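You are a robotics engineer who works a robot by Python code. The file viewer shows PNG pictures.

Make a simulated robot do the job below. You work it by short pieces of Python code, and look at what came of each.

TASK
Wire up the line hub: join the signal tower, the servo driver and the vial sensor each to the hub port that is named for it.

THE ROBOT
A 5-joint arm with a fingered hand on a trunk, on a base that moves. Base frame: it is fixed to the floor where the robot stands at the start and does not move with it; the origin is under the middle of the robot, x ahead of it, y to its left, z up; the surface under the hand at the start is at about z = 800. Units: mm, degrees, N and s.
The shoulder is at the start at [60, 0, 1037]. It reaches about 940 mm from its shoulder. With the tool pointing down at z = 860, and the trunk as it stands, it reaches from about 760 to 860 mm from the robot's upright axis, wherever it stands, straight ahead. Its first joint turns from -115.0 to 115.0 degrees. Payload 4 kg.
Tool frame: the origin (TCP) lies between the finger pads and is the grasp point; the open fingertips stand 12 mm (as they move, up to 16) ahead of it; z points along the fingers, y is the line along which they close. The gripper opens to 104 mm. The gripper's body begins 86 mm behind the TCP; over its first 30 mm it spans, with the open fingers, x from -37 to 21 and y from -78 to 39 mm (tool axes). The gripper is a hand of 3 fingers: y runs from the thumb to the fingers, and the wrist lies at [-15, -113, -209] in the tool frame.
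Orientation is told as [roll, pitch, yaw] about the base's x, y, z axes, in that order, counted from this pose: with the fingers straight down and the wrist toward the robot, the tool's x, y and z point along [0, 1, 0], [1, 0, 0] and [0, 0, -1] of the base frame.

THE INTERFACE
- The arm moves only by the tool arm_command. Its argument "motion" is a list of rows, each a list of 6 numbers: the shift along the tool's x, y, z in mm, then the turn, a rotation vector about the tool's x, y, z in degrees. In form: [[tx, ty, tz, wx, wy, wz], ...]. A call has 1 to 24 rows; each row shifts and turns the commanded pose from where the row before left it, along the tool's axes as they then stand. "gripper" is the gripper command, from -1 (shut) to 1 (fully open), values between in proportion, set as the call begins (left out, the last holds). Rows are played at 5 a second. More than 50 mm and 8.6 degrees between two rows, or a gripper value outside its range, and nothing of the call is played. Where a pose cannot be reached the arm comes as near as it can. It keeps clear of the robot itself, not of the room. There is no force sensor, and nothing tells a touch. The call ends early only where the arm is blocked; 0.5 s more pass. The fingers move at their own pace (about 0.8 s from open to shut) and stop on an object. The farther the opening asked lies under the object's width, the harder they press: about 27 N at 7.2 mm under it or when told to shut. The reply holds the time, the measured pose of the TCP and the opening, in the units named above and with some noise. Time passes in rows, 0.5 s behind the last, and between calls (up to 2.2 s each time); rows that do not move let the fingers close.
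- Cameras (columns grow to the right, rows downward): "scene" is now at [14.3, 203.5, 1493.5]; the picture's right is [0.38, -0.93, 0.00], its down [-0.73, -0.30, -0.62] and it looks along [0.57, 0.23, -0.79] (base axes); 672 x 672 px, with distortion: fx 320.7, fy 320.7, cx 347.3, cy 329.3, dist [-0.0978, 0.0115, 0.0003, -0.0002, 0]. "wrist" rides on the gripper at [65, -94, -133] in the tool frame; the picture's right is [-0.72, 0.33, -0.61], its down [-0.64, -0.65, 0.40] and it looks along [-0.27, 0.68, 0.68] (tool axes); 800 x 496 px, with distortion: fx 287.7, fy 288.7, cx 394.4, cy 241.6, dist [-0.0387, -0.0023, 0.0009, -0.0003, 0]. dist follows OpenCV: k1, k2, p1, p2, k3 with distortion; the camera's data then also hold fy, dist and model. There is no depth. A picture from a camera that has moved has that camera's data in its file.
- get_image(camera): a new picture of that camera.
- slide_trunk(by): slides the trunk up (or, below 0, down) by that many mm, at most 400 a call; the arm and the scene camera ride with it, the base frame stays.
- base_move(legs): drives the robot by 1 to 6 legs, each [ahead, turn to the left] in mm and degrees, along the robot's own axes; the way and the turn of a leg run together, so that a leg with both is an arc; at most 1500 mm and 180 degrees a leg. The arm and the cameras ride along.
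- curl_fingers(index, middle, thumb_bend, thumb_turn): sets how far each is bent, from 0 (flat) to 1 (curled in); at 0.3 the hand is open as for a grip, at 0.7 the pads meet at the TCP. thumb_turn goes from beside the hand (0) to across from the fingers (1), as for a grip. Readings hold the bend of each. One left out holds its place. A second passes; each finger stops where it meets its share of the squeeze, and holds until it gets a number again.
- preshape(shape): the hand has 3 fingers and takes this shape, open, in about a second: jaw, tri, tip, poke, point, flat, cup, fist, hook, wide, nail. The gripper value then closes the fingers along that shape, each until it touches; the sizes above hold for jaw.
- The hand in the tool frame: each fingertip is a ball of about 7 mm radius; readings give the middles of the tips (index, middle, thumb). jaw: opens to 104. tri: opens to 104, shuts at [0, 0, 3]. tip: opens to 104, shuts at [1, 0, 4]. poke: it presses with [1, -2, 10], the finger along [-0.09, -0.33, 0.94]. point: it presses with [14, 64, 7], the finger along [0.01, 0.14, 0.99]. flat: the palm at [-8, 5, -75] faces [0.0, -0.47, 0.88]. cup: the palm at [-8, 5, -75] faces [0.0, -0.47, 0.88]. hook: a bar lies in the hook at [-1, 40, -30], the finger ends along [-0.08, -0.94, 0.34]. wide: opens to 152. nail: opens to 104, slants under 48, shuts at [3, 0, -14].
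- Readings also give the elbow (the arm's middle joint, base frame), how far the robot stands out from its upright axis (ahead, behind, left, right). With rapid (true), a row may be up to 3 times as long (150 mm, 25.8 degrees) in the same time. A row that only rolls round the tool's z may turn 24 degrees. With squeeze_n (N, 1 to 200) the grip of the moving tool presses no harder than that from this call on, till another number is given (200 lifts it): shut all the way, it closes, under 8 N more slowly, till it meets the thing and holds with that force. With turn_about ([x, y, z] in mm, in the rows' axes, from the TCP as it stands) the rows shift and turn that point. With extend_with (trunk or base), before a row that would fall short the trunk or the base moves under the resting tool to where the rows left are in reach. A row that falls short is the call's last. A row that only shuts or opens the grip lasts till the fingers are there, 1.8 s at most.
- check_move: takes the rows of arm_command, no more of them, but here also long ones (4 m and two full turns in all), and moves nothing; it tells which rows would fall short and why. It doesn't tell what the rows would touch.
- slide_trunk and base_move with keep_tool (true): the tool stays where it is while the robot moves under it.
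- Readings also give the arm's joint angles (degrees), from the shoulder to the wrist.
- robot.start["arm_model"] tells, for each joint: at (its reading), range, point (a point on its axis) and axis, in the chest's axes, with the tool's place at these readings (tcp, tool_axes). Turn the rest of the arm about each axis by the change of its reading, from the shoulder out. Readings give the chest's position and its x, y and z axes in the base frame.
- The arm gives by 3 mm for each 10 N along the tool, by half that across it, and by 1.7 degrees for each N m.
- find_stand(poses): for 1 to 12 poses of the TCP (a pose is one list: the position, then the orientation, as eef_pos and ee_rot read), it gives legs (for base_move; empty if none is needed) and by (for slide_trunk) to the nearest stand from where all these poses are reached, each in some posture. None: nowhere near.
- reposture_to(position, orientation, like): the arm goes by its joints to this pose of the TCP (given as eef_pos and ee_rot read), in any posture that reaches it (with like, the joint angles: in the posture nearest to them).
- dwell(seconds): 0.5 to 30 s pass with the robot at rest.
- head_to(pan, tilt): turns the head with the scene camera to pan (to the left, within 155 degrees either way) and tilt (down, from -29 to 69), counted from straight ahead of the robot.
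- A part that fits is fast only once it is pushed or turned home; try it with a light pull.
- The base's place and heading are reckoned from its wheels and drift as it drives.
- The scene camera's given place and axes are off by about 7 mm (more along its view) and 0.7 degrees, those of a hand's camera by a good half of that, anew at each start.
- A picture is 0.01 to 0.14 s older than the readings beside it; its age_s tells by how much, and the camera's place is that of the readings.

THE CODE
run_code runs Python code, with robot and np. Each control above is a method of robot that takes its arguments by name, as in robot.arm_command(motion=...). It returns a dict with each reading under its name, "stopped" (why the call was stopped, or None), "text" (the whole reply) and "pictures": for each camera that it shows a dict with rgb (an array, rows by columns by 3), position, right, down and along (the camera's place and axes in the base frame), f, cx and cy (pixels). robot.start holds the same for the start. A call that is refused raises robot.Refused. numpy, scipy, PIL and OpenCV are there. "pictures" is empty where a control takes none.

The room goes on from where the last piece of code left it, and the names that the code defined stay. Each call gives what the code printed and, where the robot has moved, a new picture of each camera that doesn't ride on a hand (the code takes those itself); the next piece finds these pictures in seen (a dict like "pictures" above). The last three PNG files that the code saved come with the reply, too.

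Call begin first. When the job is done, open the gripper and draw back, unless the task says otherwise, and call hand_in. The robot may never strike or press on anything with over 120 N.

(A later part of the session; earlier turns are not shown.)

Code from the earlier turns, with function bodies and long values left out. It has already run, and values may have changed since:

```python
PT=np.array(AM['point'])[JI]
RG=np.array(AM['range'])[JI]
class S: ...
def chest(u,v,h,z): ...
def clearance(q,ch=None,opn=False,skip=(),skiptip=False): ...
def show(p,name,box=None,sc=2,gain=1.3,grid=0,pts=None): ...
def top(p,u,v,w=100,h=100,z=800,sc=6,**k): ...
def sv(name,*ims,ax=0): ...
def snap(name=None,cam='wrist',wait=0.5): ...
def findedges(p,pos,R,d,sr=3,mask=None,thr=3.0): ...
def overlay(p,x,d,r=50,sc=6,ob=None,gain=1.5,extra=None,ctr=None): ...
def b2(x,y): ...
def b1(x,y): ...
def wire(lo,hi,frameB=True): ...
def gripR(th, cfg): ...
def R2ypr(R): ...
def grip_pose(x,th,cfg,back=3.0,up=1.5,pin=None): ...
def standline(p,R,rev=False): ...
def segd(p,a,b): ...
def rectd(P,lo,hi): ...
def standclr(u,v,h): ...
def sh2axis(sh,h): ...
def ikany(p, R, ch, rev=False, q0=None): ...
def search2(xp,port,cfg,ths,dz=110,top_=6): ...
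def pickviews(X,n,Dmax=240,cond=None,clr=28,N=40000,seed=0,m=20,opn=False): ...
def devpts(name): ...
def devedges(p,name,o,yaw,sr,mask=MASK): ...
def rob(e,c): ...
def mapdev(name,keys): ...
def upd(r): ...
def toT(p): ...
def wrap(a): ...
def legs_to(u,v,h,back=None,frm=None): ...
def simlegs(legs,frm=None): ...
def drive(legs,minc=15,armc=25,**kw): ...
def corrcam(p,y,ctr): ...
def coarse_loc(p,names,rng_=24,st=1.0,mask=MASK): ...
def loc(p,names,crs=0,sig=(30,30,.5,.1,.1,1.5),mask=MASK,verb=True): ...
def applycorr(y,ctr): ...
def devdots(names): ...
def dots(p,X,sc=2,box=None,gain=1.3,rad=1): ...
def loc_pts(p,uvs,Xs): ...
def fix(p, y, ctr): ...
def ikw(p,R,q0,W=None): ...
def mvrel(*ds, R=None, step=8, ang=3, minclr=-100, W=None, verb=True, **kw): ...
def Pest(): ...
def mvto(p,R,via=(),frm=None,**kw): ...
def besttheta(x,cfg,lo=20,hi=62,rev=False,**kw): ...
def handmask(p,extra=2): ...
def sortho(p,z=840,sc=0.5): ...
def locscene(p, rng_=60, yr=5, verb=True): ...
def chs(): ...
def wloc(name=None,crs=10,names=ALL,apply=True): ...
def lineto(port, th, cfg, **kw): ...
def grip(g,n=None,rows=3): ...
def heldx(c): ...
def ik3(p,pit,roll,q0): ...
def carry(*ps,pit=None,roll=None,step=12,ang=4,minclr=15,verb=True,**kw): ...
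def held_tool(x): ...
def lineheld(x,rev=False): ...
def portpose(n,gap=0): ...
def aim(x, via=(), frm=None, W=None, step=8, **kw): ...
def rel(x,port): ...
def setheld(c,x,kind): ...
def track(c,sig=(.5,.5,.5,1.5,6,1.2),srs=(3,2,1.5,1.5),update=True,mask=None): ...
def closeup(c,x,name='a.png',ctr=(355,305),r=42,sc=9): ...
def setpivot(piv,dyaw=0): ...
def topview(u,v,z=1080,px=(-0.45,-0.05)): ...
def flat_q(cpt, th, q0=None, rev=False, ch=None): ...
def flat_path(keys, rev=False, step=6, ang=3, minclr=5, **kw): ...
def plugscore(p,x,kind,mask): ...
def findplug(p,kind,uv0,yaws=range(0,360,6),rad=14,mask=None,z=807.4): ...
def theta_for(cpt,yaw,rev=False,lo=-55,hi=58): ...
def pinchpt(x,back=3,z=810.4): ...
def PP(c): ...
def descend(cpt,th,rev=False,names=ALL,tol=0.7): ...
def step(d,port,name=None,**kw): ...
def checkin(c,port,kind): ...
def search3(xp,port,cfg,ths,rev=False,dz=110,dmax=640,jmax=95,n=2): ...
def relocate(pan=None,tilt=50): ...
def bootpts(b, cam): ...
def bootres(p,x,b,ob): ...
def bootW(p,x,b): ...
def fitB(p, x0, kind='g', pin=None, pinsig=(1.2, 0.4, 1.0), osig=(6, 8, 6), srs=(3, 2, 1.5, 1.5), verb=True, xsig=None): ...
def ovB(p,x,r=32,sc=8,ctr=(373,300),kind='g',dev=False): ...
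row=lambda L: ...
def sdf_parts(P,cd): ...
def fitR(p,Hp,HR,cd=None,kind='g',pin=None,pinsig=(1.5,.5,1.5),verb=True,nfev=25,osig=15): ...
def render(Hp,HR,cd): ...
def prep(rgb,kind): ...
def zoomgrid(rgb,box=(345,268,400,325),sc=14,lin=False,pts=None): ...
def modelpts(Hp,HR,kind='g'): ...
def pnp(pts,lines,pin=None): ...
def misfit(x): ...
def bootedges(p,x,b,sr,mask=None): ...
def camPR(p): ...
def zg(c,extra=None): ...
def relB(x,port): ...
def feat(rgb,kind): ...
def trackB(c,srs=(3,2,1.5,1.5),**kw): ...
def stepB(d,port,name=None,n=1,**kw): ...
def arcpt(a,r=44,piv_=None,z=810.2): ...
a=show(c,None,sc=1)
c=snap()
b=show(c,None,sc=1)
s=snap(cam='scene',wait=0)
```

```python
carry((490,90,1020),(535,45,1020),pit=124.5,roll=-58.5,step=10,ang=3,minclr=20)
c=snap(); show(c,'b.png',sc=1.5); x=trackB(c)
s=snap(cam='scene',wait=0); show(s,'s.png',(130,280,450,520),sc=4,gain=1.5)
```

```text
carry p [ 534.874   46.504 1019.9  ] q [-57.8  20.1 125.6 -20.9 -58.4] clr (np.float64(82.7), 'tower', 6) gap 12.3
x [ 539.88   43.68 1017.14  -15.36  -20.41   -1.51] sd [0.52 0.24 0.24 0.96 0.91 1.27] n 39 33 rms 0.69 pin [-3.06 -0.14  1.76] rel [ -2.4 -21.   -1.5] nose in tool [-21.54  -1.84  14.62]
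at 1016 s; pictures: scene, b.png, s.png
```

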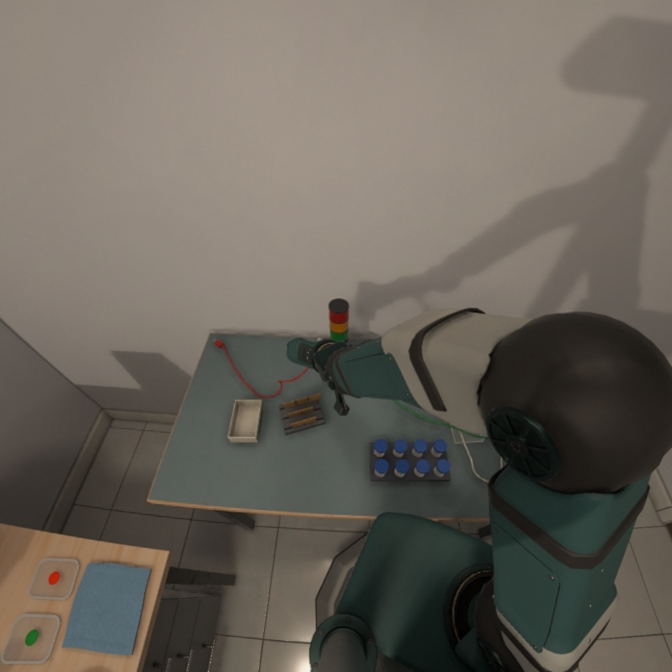

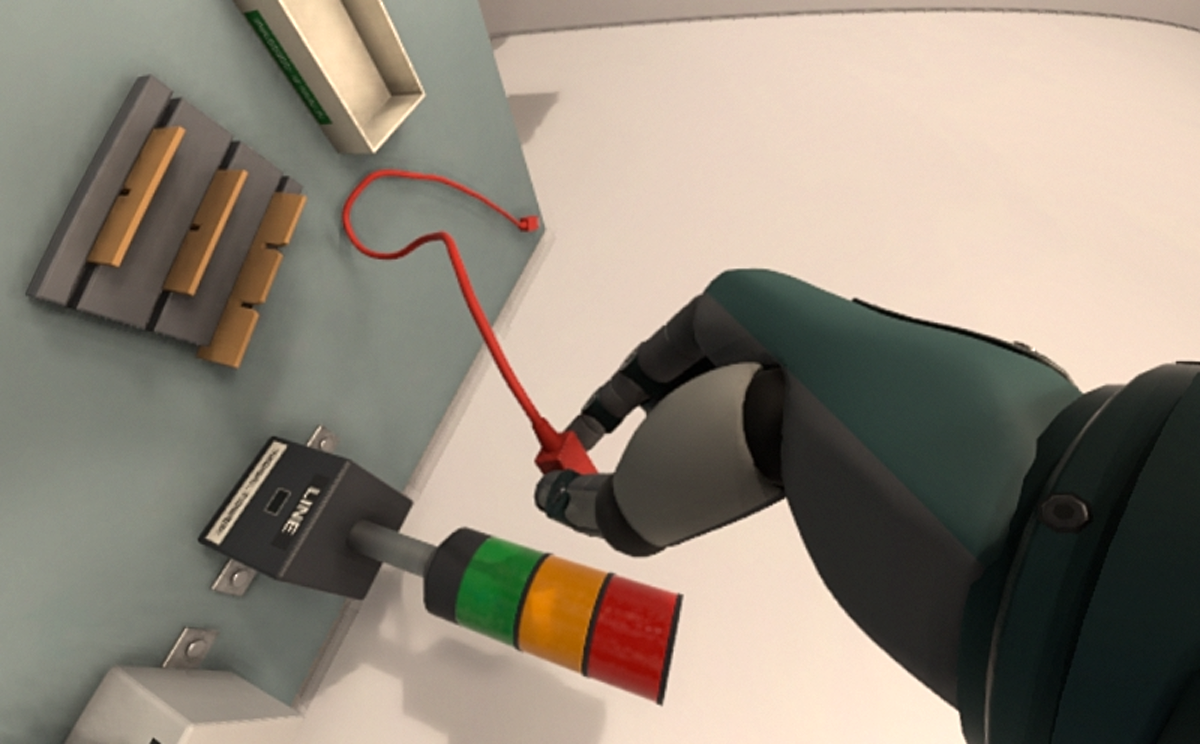

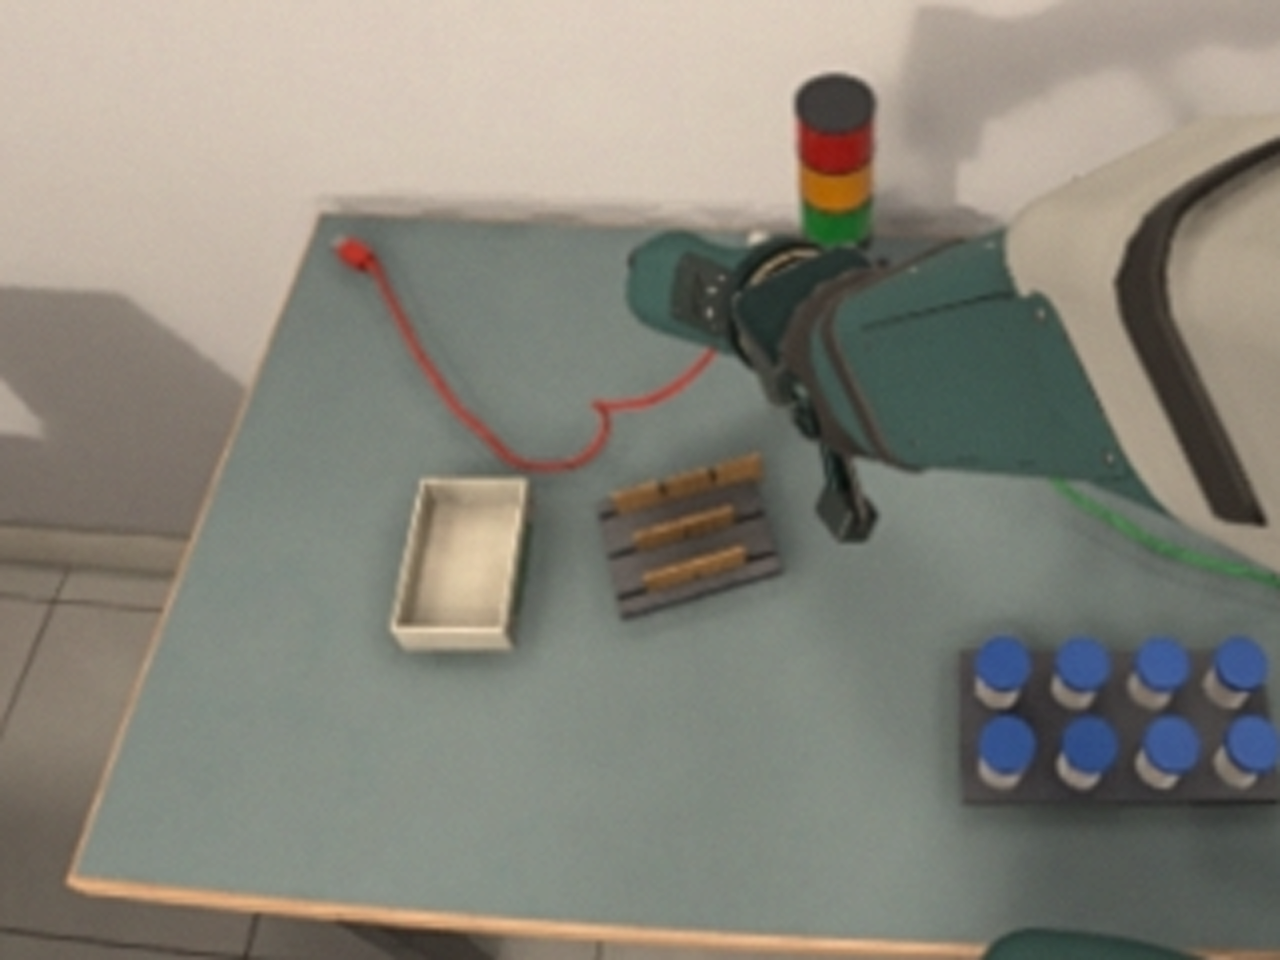

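```python
def look(box=(130,280,450,520)):
    global c,s,x
    c=snap(); show(c,'b.png',sc=1.5); x=trackB(c)
    s=snap(cam='scene',wait=0); show(s,'s.png',box,sc=4,gain=1.5)
carry((550,-20,1010),(560,-110,1000),step=10,ang=3,minclr=20)
look()
```

```text
carry p [ 559.256 -108.77   999.3  ] q [-41.8  18.7 133.9 -28.  -58.4] clr (np.float64(35.7), 'tower', 6) gap 12.3
x [ 564.31 -113.36  997.67  -33.11  -26.19   -0.24] sd [0.53 0.16 0.23 0.98 0.89 1.46] n 46 32 rms 0.64 pin [-3.21 -0.03  1.88] rel [ -4.  -26.7  -0.4] nose in tool [-22.66  -2.5   12.5 ]
at 1022 s; pictures: scene, b.png, s.png
```

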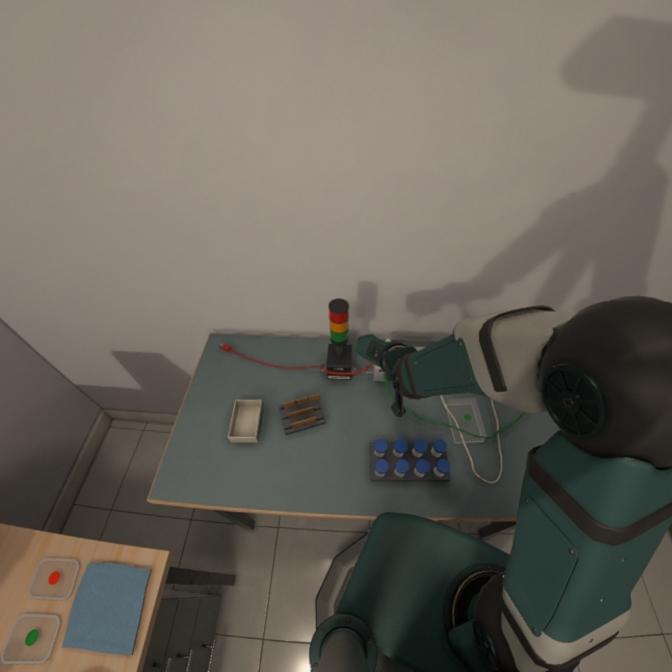

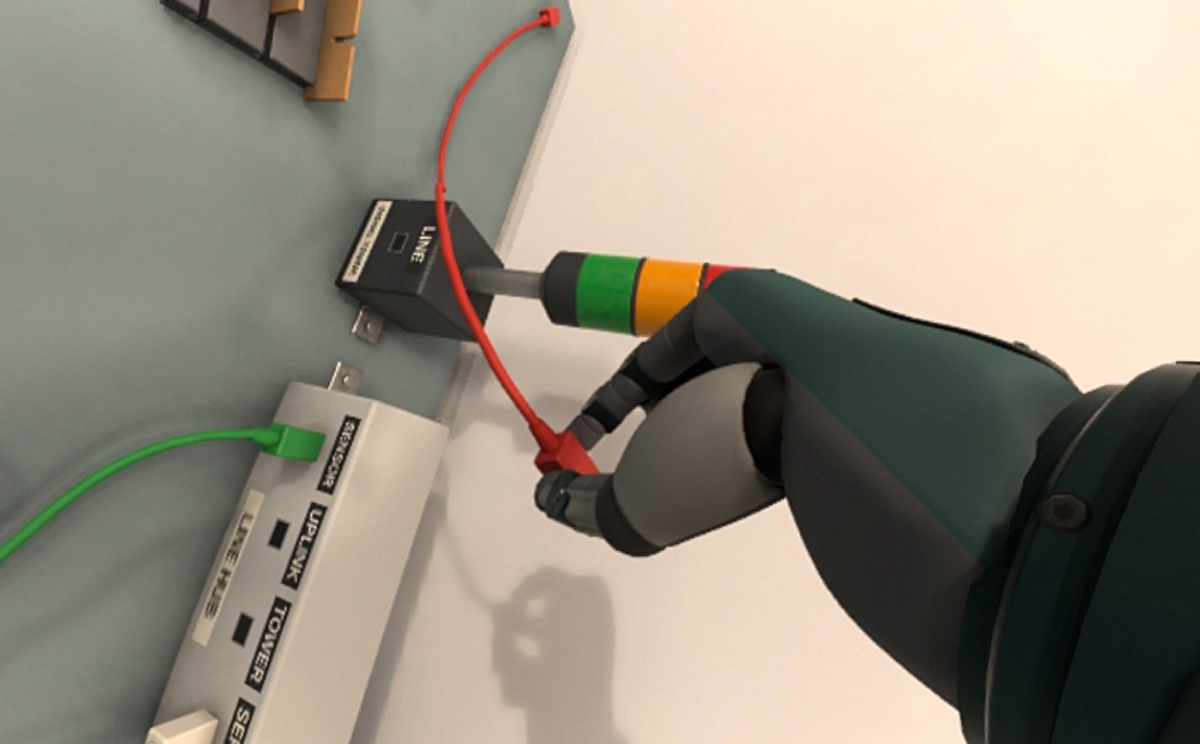

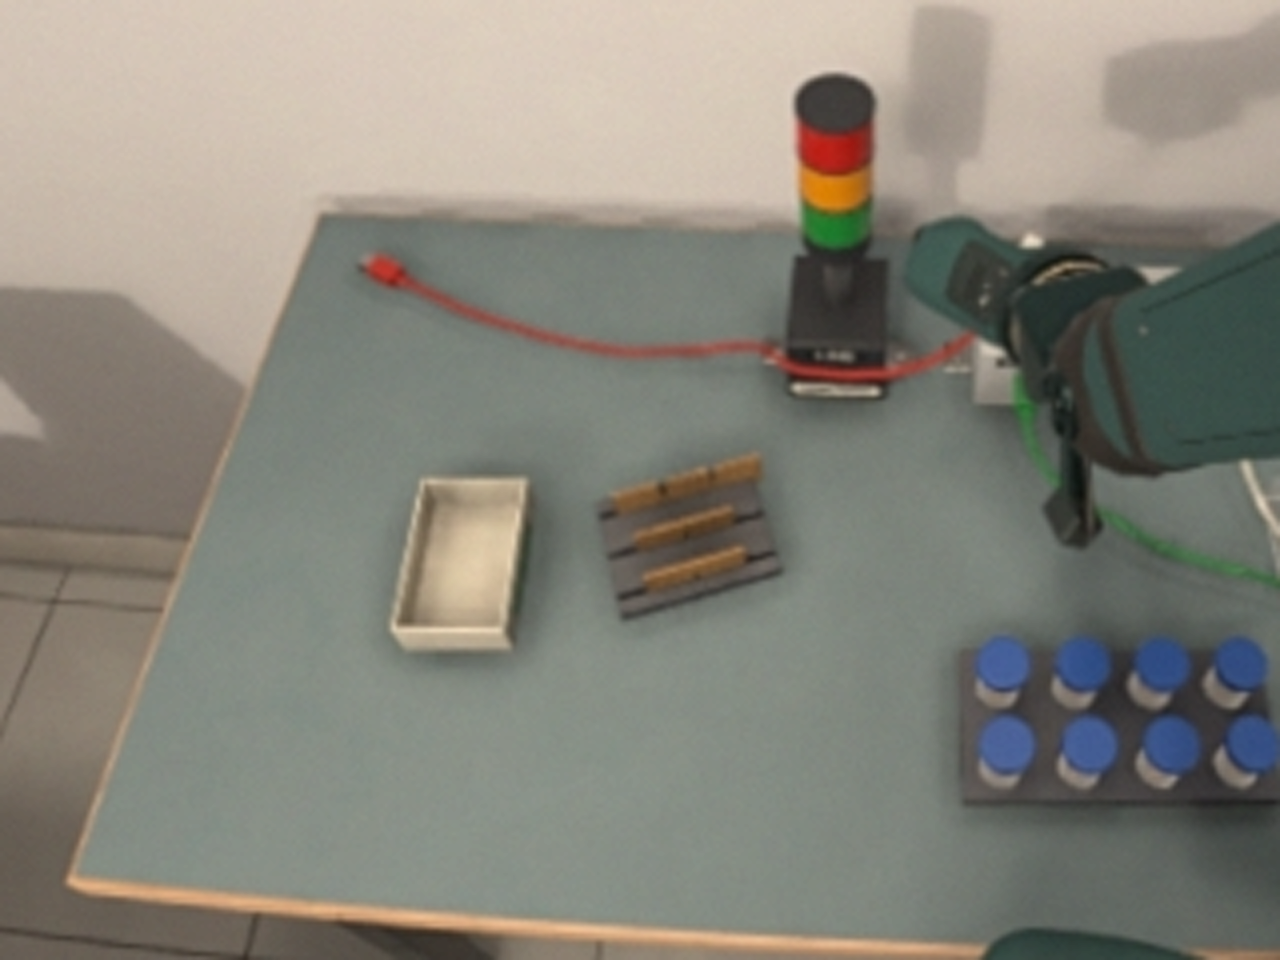

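```python
carry((562,-215,1000),step=8,ang=3,minclr=20)
look()
sv('t.png',top(s,600,230,w=420,h=300,z=807,sc=3))
```

```text
carry p [ 563.284 -214.537  999.5  ] q [-30.1  17.3 136.4 -29.  -58.3] clr (np.float64(49.7), 'tower', 6) gap 12.3
x [ 567.31 -219.33  996.37  -44.97  -31.9     0.79] sd [0.52 0.13 0.23 0.94 0.93 1.45] n 49 33 rms 0.58 pin [-3.33 -0.07  2.2 ] rel [ -4.2 -32.5   0.7] nose in tool [-23.58  -2.42  10.38]
at 1028 s; pictures: scene, b.png, s.png, t.png
```

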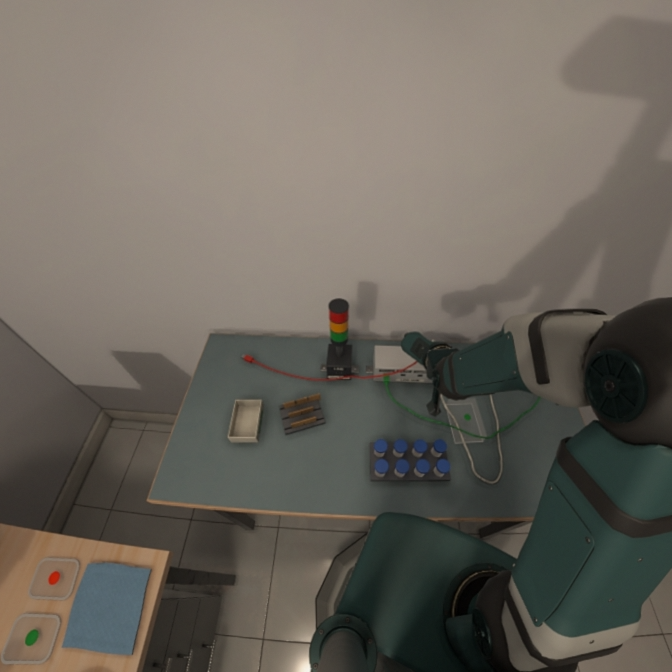

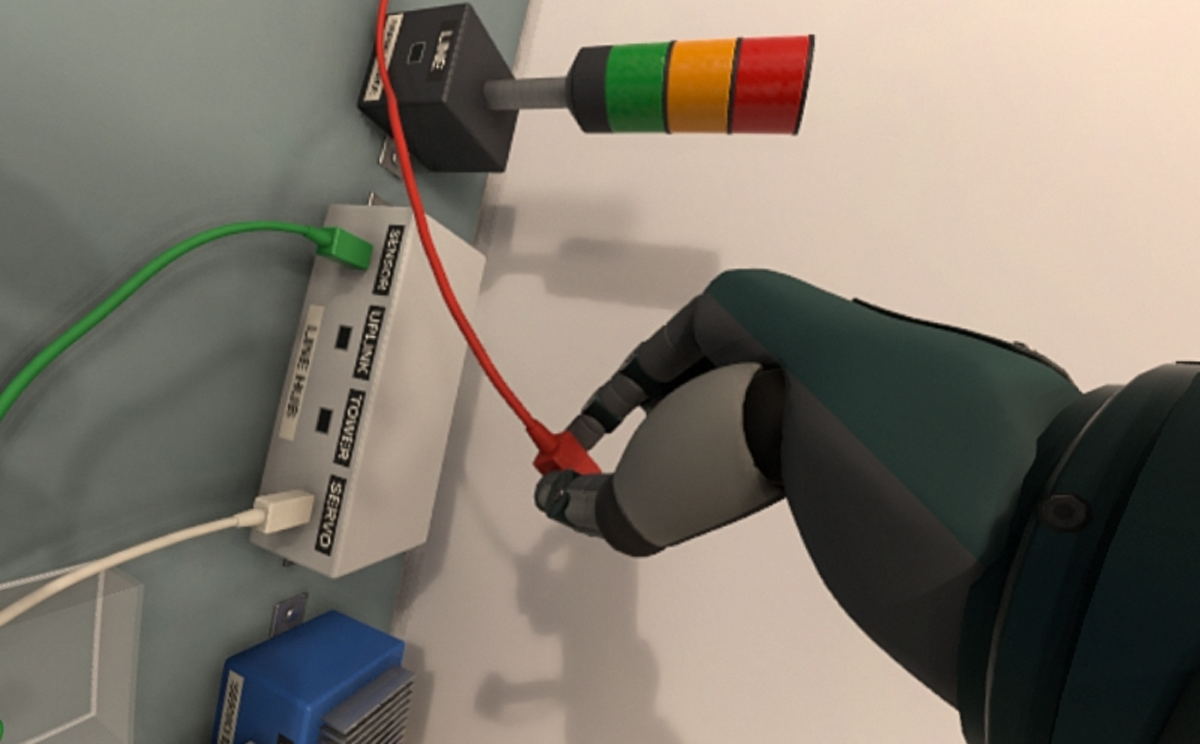

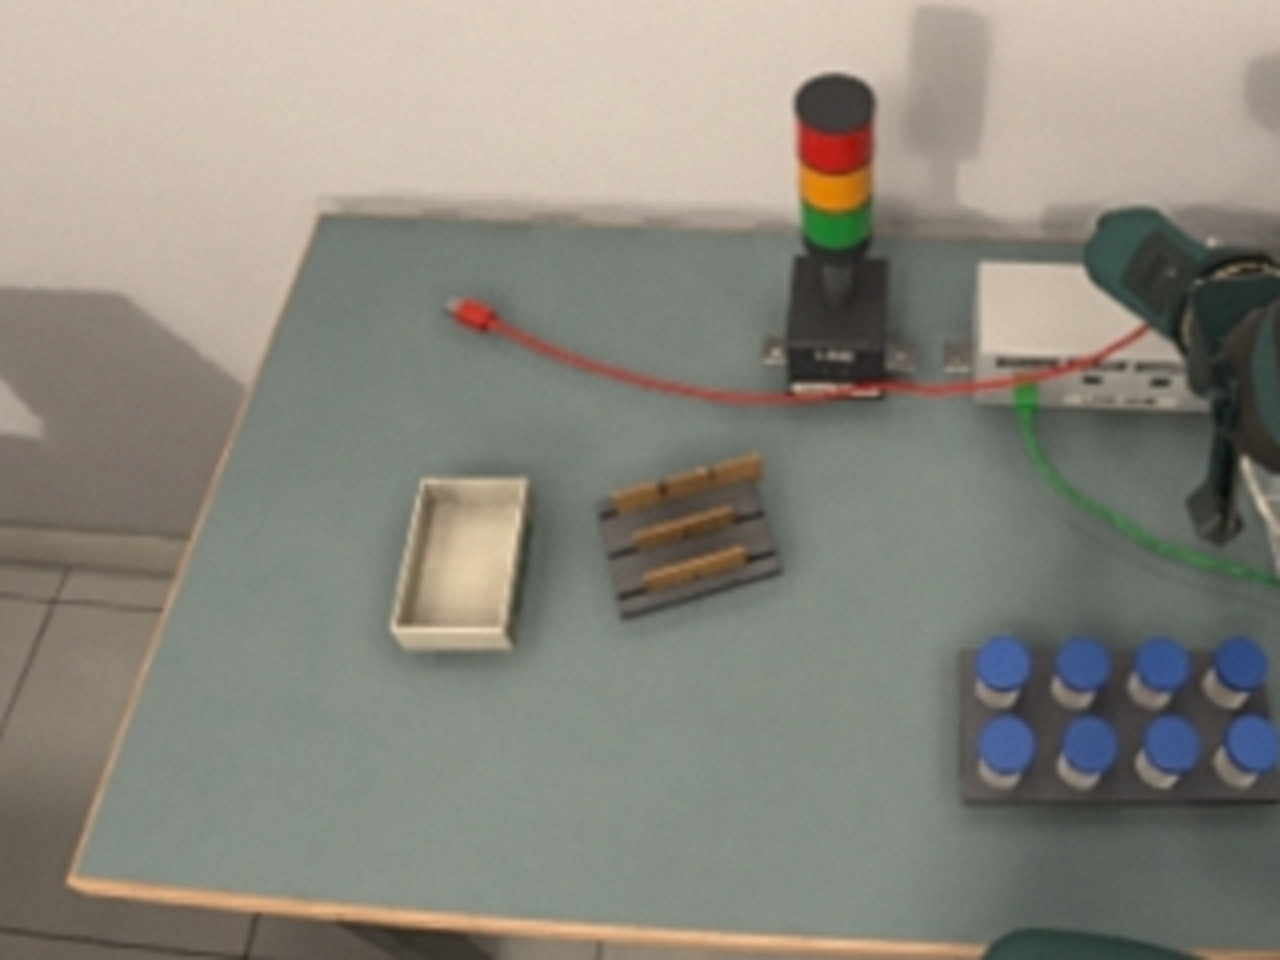

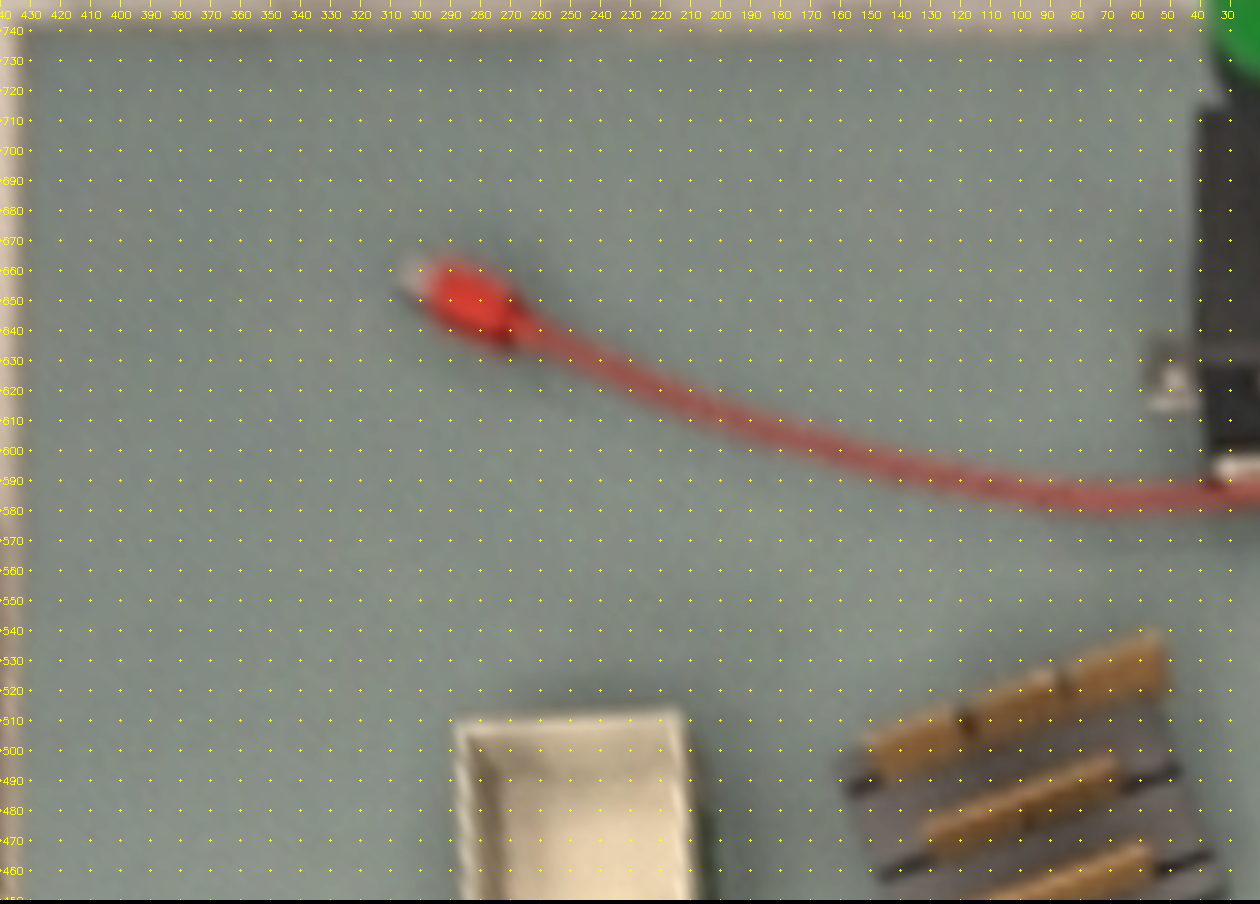

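```python
carry((562,-275,1030),step=8,ang=3,minclr=20)
look()
sv('t.png',top(s,600,200,w=420,h=300,z=807,sc=3))
```

```text
carry p [ 561.711 -274.928 1029.9  ] q [-23.3  11.9 136.4 -23.6 -58.4] clr (np.float64(131.0), 'tower', 7) gap 12.3
x [ 565.14 -279.01 1027.06  -50.62  -31.79   -0.  ] sd [0.51 0.16 0.23 0.93 0.92 1.36] n 50 34 rms 0.56 pin [-3.23 -0.12  2.28] rel [ -3.  -32.3  -0.1] nose in tool [-23.45  -1.92  10.54]
at 1031 s; pictures: scene, b.png, s.png, t.png
```

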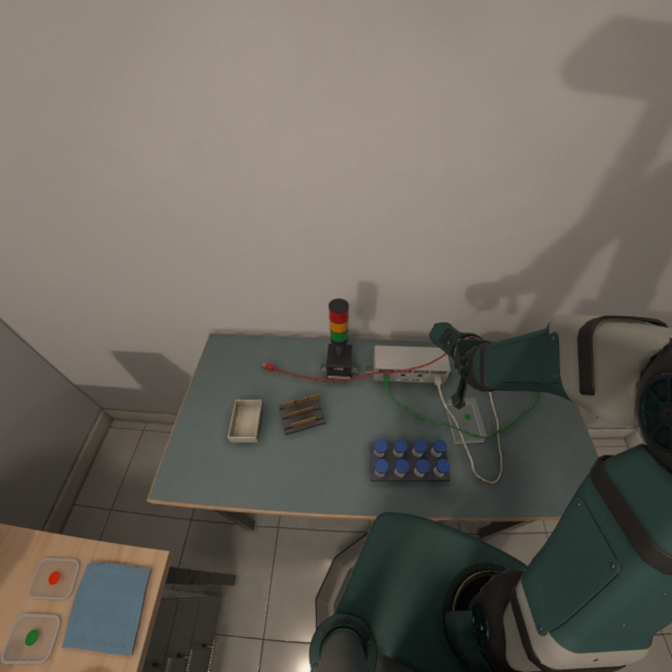

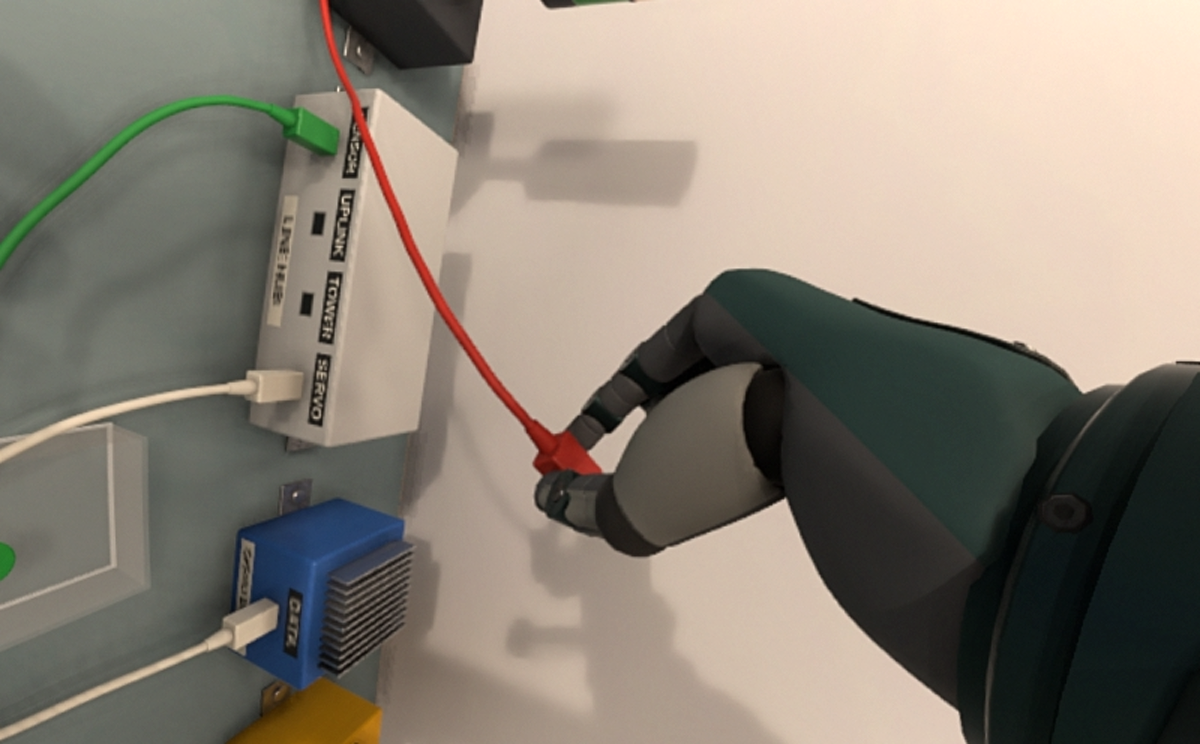

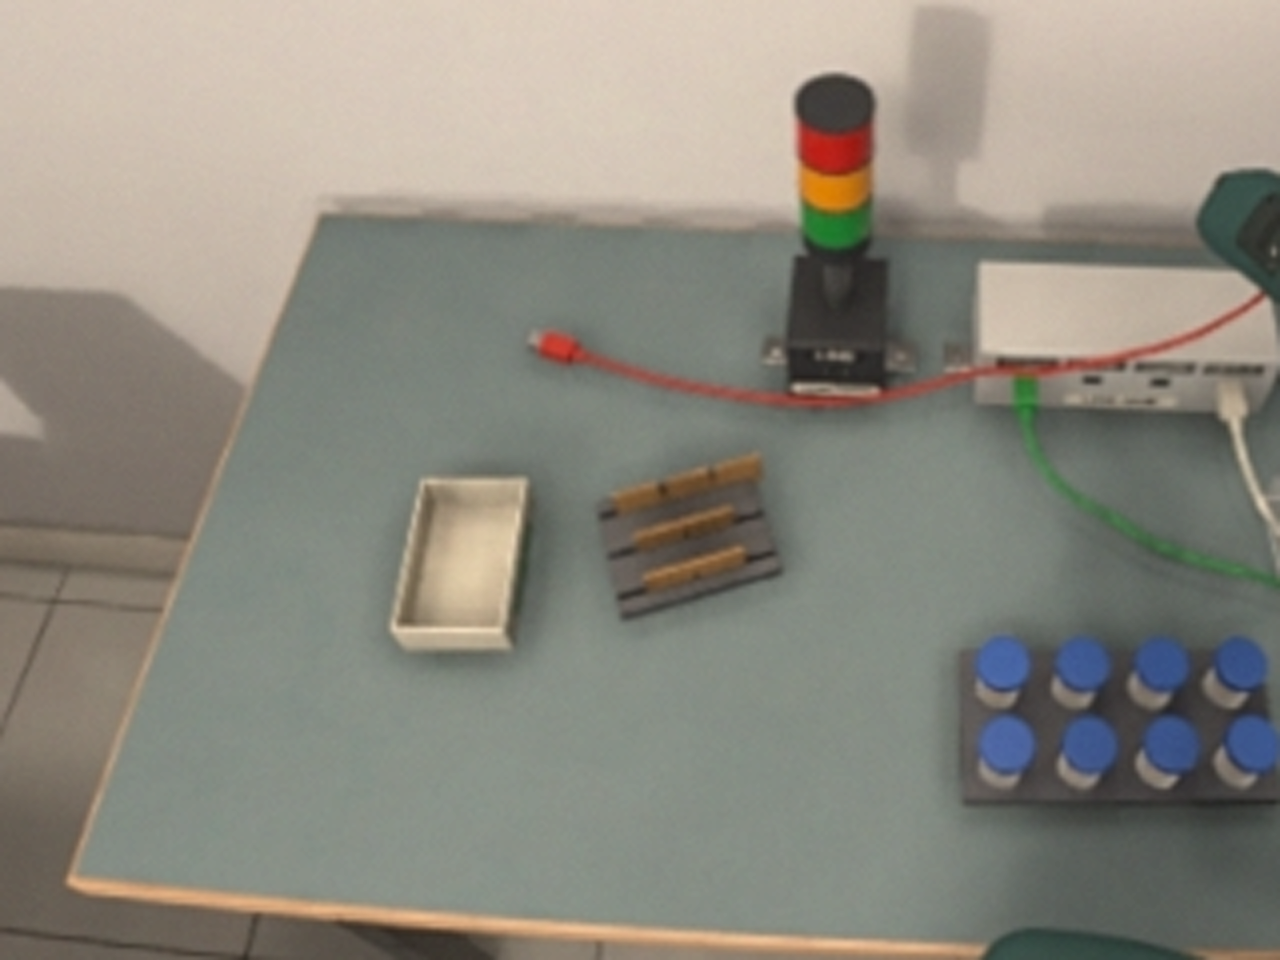

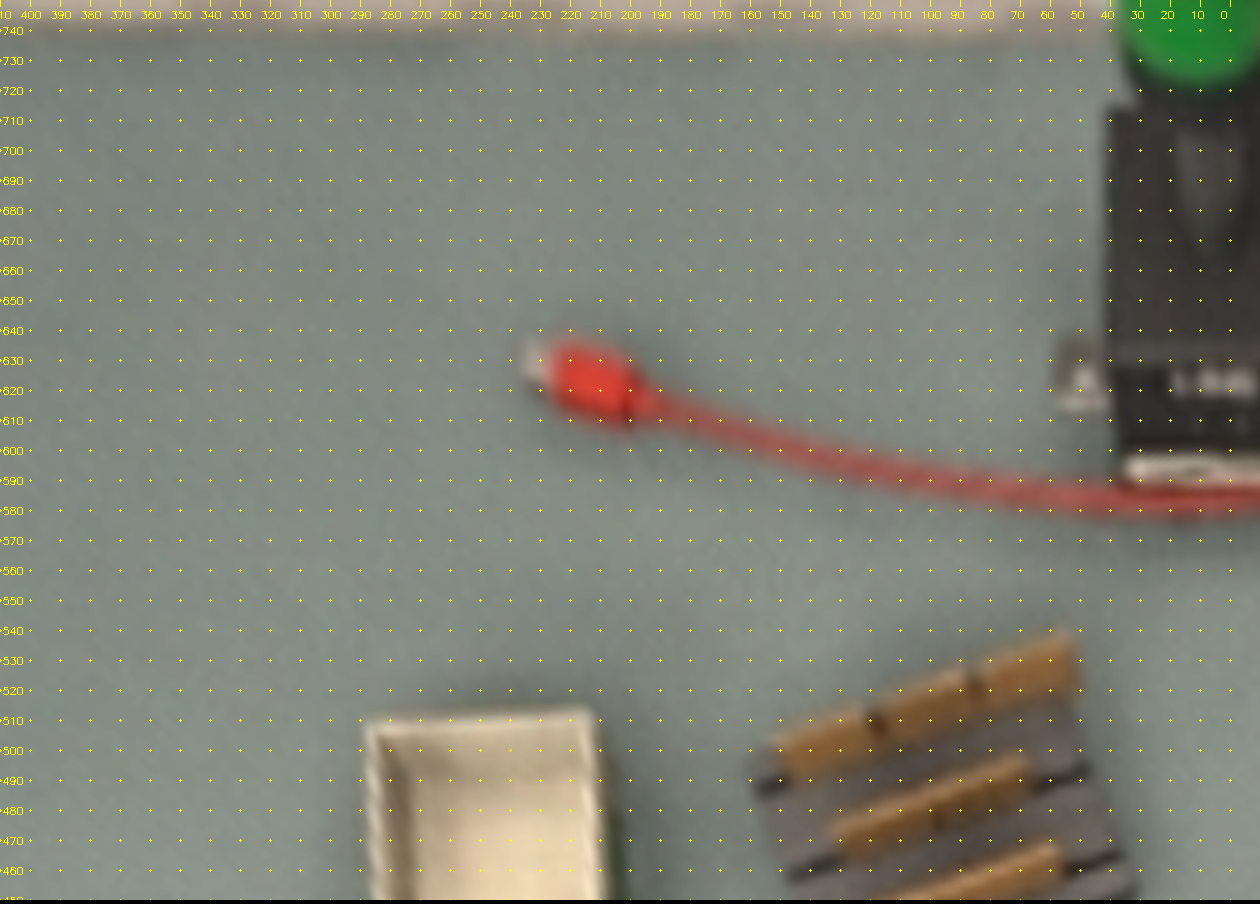

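```python
c=wloc(crs=6); print(S.base, RG.tolist())
for th in (40,45,48,50,53):
    L,d,A,cl=lineto('tower',th,'B'); ch=chest(*A,S.base[2],S.cp[2])
    q=ikany(*grip_pose(portpose('tower'),th,'B'),ch)[0]
    print(th,round(L),round(d),A.round(),round(cl),q.round(0),clearance(q,ch,skiptip=True),clearance(q,ch,skiptip=True,skip=('towerb','tower')))
    for P in [(605,-115,875),(610,-130,875),(620,-130,875)]:
        try:
            q2,yw=flat_q(np.array(P,float),-th,q,False,ch); print('    ',P,q2.round(0),round(wrap(yw+180)),clearance(q2,ch,skiptip=True,skip=('hub',)))
        except Exception as e: print('    ',P,e)
sh=(S.cp+S.cR@PT[1])
for z in (880,920,960,1000,1050):
    for pit in (124.5,135,145):
        for r in range(520,300,-5):
            try: ik3(np.array([sh[0]+r,sh[1],z]),pit,-58.5,S.q)
            except: print(z,pit,r+5,end=' | '); break
    print()
```

```text
loc [-0.837 -0.214 -0.833  0.061  0.019  0.045] sd [0.29 0.23 0.16 0.06 0.08 0.05] n [245, 73, 0, 0] rms 0.45
base now [   6.092 -225.932  -23.572]
[   6.092 -225.932  -23.572] [[-112.0, 112.0], [-18.0, 155.0], [2.0, 147.0], [-115.0, 115.0], [-172.0, 172.0]]
40 218 291 [ 206. -313.] 6 [-73.  43. 138. -53. -54.] (np.float64(24.6), 'towerb', 6) (np.float64(27.4), 'pcb', 6)
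     (605, -115, 875) flat_q [-59.407  33.771 147.    -50.516 -53.211] [ 2.419  1.563 -1.069 -2.391  3.155]
     (610, -130, 875) flat_q [-57.225  33.144 147.    -48.801 -52.748] [ 3.418  2.03  -1.426 -3.462  4.513]
     (620, -130, 875) flat_q [-56.569  34.643 147.    -52.88  -53.87 ] [ 1.082  0.625 -0.485 -0.965  1.295]
45 192 289 [ 182. -303.] 28 [-71.  46. 137. -58. -59.] (np.float64(14.6), 'vials', 13) (np.float64(14.6), 'vials', 13)
     (605, -115, 875) [-57.  38. 147. -60. -59.] -14 (np.float64(32.9), 'towerb', 6)
     (610, -130, 875) flat_q [-54.742  37.455 147.    -59.283 -58.549] [ 0.965  0.51  -0.487 -0.607  0.973]
     (620, -130, 875) [-54.  38. 146. -60. -59.] -16 (np.float64(44.0), 'towerb', 6)
48 178 288 [ 170. -297.] 38 [-69.  47. 137. -61. -62.] (np.float64(6.8), 'vials', 13) (np.float64(6.8), 'vials', 13)
     (605, -115, 875) [-56.  40. 146. -63. -62.] -13 (np.float64(31.7), 'towerb', 6)
     (610, -130, 875) [-53.  40. 146. -64. -62.] -16 (np.float64(43.0), 'towerb', 6)
     (620, -130, 875) [-53.  40. 145. -62. -62.] -16 (np.float64(42.9), 'towerb', 6)
50 170 287 [ 162. -294.] 44 [-68.  48. 136. -64. -63.] (np.float64(1.7), 'vials', 13) (np.float64(1.7), 'vials', 13)
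     (605, -115, 875) [-55.  41. 145. -65. -63.] -13 (np.float64(31.0), 'towerb', 6)
     (610, -130, 875) [-53.  41. 146. -66. -63.] -15 (np.float64(39.3), 'vials', 13)
     (620, -130, 875) [-52.  41. 144. -64. -63.] -16 (np.float64(42.1), 'towerb', 6)
53 158 286 [ 151. -289.] 53 [-67.  50. 136. -67. -66.] (np.float64(-5.3), 'vials', 13) (np.float64(-5.3), 'vials', 13)
     (605, -115, 875) [-54.  43. 144. -69. -66.] -13 (np.float64(29.8), 'towerb', 6)
     (610, -130, 875) [-52.  43. 145. -69. -66.] -15 (np.float64(31.8), 'vials', 13)
     (620, -130, 875) [-51.  43. 143. -67. -66.] -16 (np.float64(37.7), 'vials', 13)
880 124.5 425 | 880 135 405 | 880 145 375 | 
920 124.5 440 | 920 135 415 | 920 145 380 | 
960 124.5 445 | 960 135 415 | 960 145 380 | 
1000 124.5 450 | 1000 135 415 | 1000 145 375 | 
1050 124.5 440 | 1050 135 400 | 1050 145 355 |
at 1031 s; pictures: scene
```

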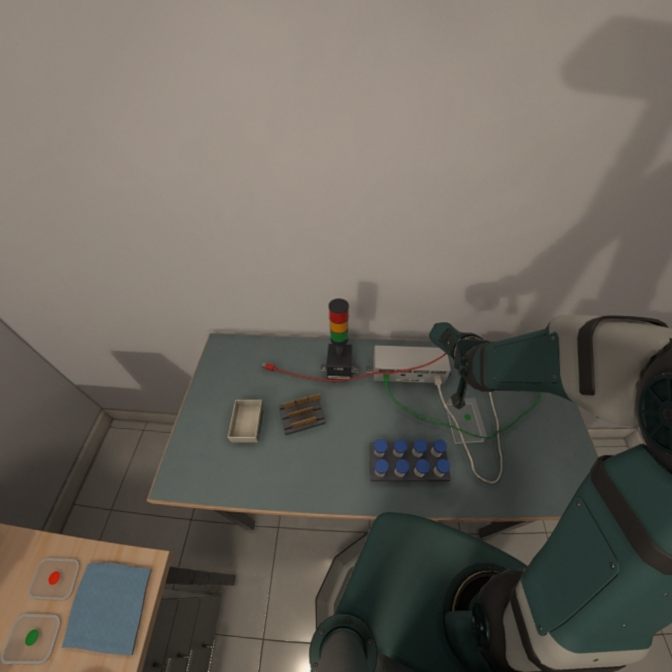

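```python
carry((535,-200,1020),(530,-115,1000),pit=132,step=10,ang=3,minclr=20)
drive([[64,0]],minc=15,armc=25)
carry((530,-115,1000),pit=135,step=10,ang=3,minclr=20)
look()
```

```text
carry p [ 528.841 -114.267  999.6  ] q [-42.2  14.2 135.1 -17.4 -58.3] clr (np.float64(69.1), 'tower', 6) gap 12.3
legs [[64.0, 0.0]] base clr 127 arm clr (np.float64(52.3), 'tower', 7)
stopped None base [  65.254 -251.651  -23.672] want [  64.671 -251.585  -23.572]
carry p [ 529.204 -113.749 1000.9  ] q [-47.9   8.2 141.6 -14.8 -58.4] clr (np.float64(53.9), 'tower', 7) gap 12.3
x [ 533.69 -117.27  997.18  -21.59  -25.93   -9.62] sd [0.48 0.14 0.3  0.63 0.9  1.35] n 51 32 rms 0.59 pin [-3.23 -0.06  2.14] rel [ -2.9 -33.4  -0.9] nose in tool [-23.62  -1.97   9.95]
at 1039 s; pictures: scene, b.png, s.png
```

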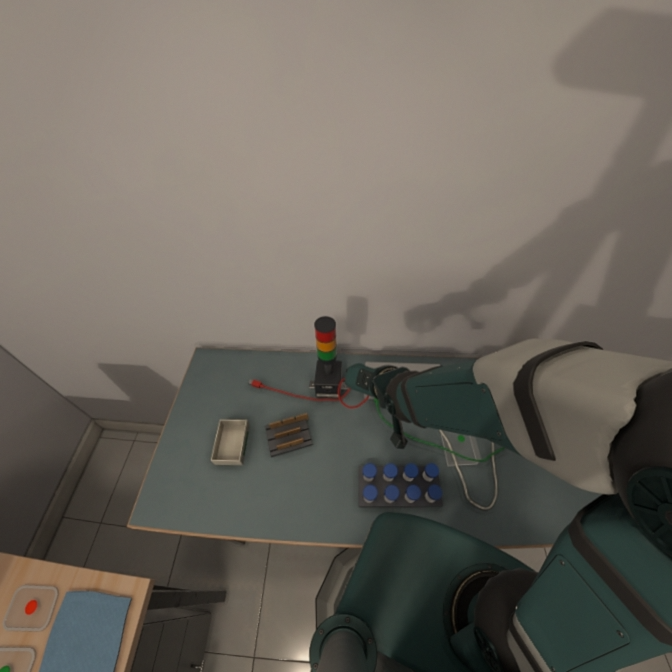

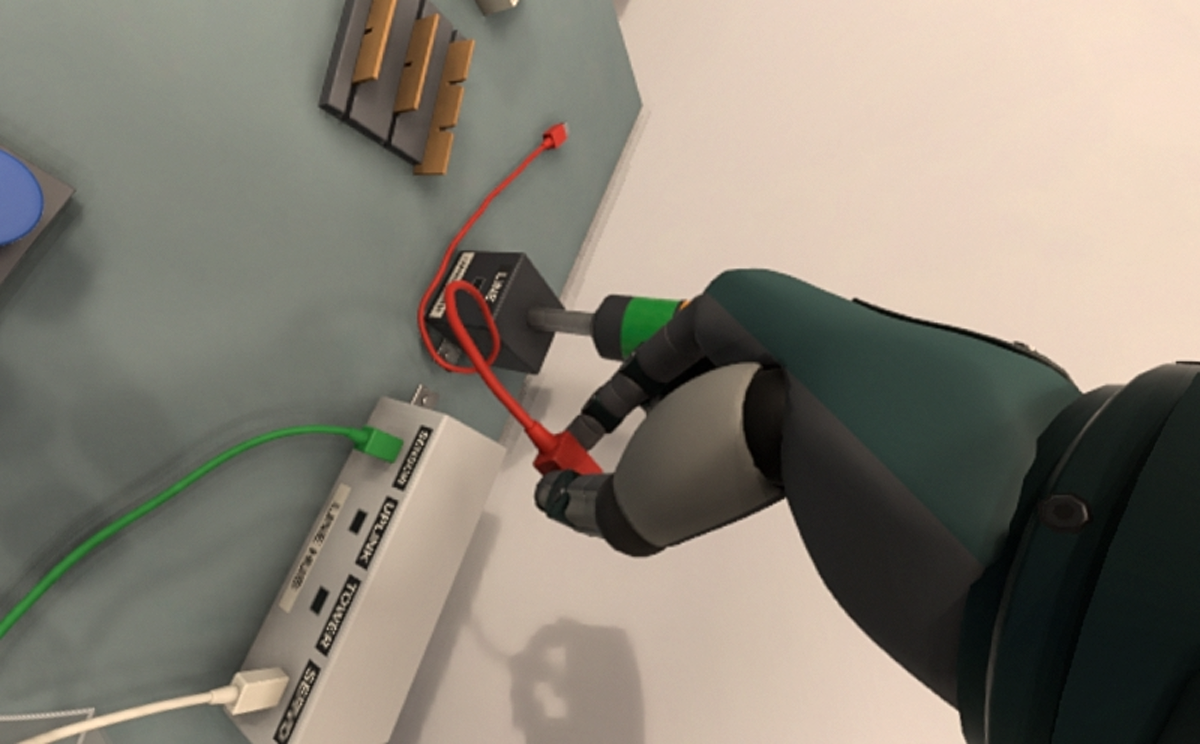

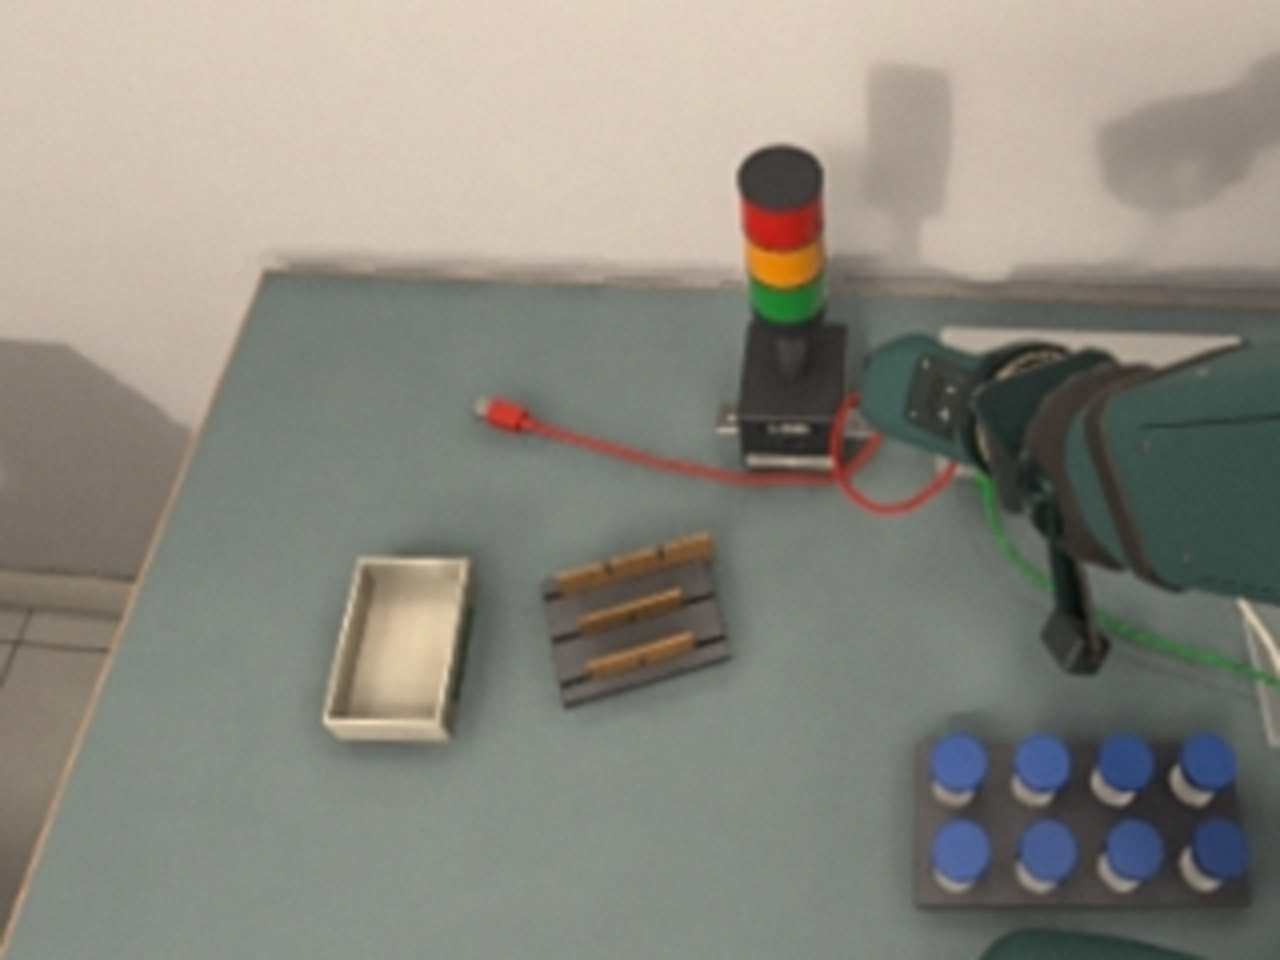

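```python
carry((480,-75,1000),(440,-40,985),pit=142,step=10,ang=3,minclr=20)
look((130,310,450,550))
```

```text
carry p [440.65  -41.851 984.   ] q [-62.9   5.8 144.9  -8.5 -58.2] clr (np.float64(76.1), 'tower', 6) gap 12.3
x [444.53 -43.15 980.65  -3.54 -19.92 -10.13] sd [0.44 0.21 0.38 0.57 1.05 2.23] n 53 33 rms 0.7 pin [-3.   -0.01  2.43] rel [ -1.5 -32.9   3.5] nose in tool [-23.29  -1.26  10.41]
at 1043 s; pictures: scene, b.png, s.png
```

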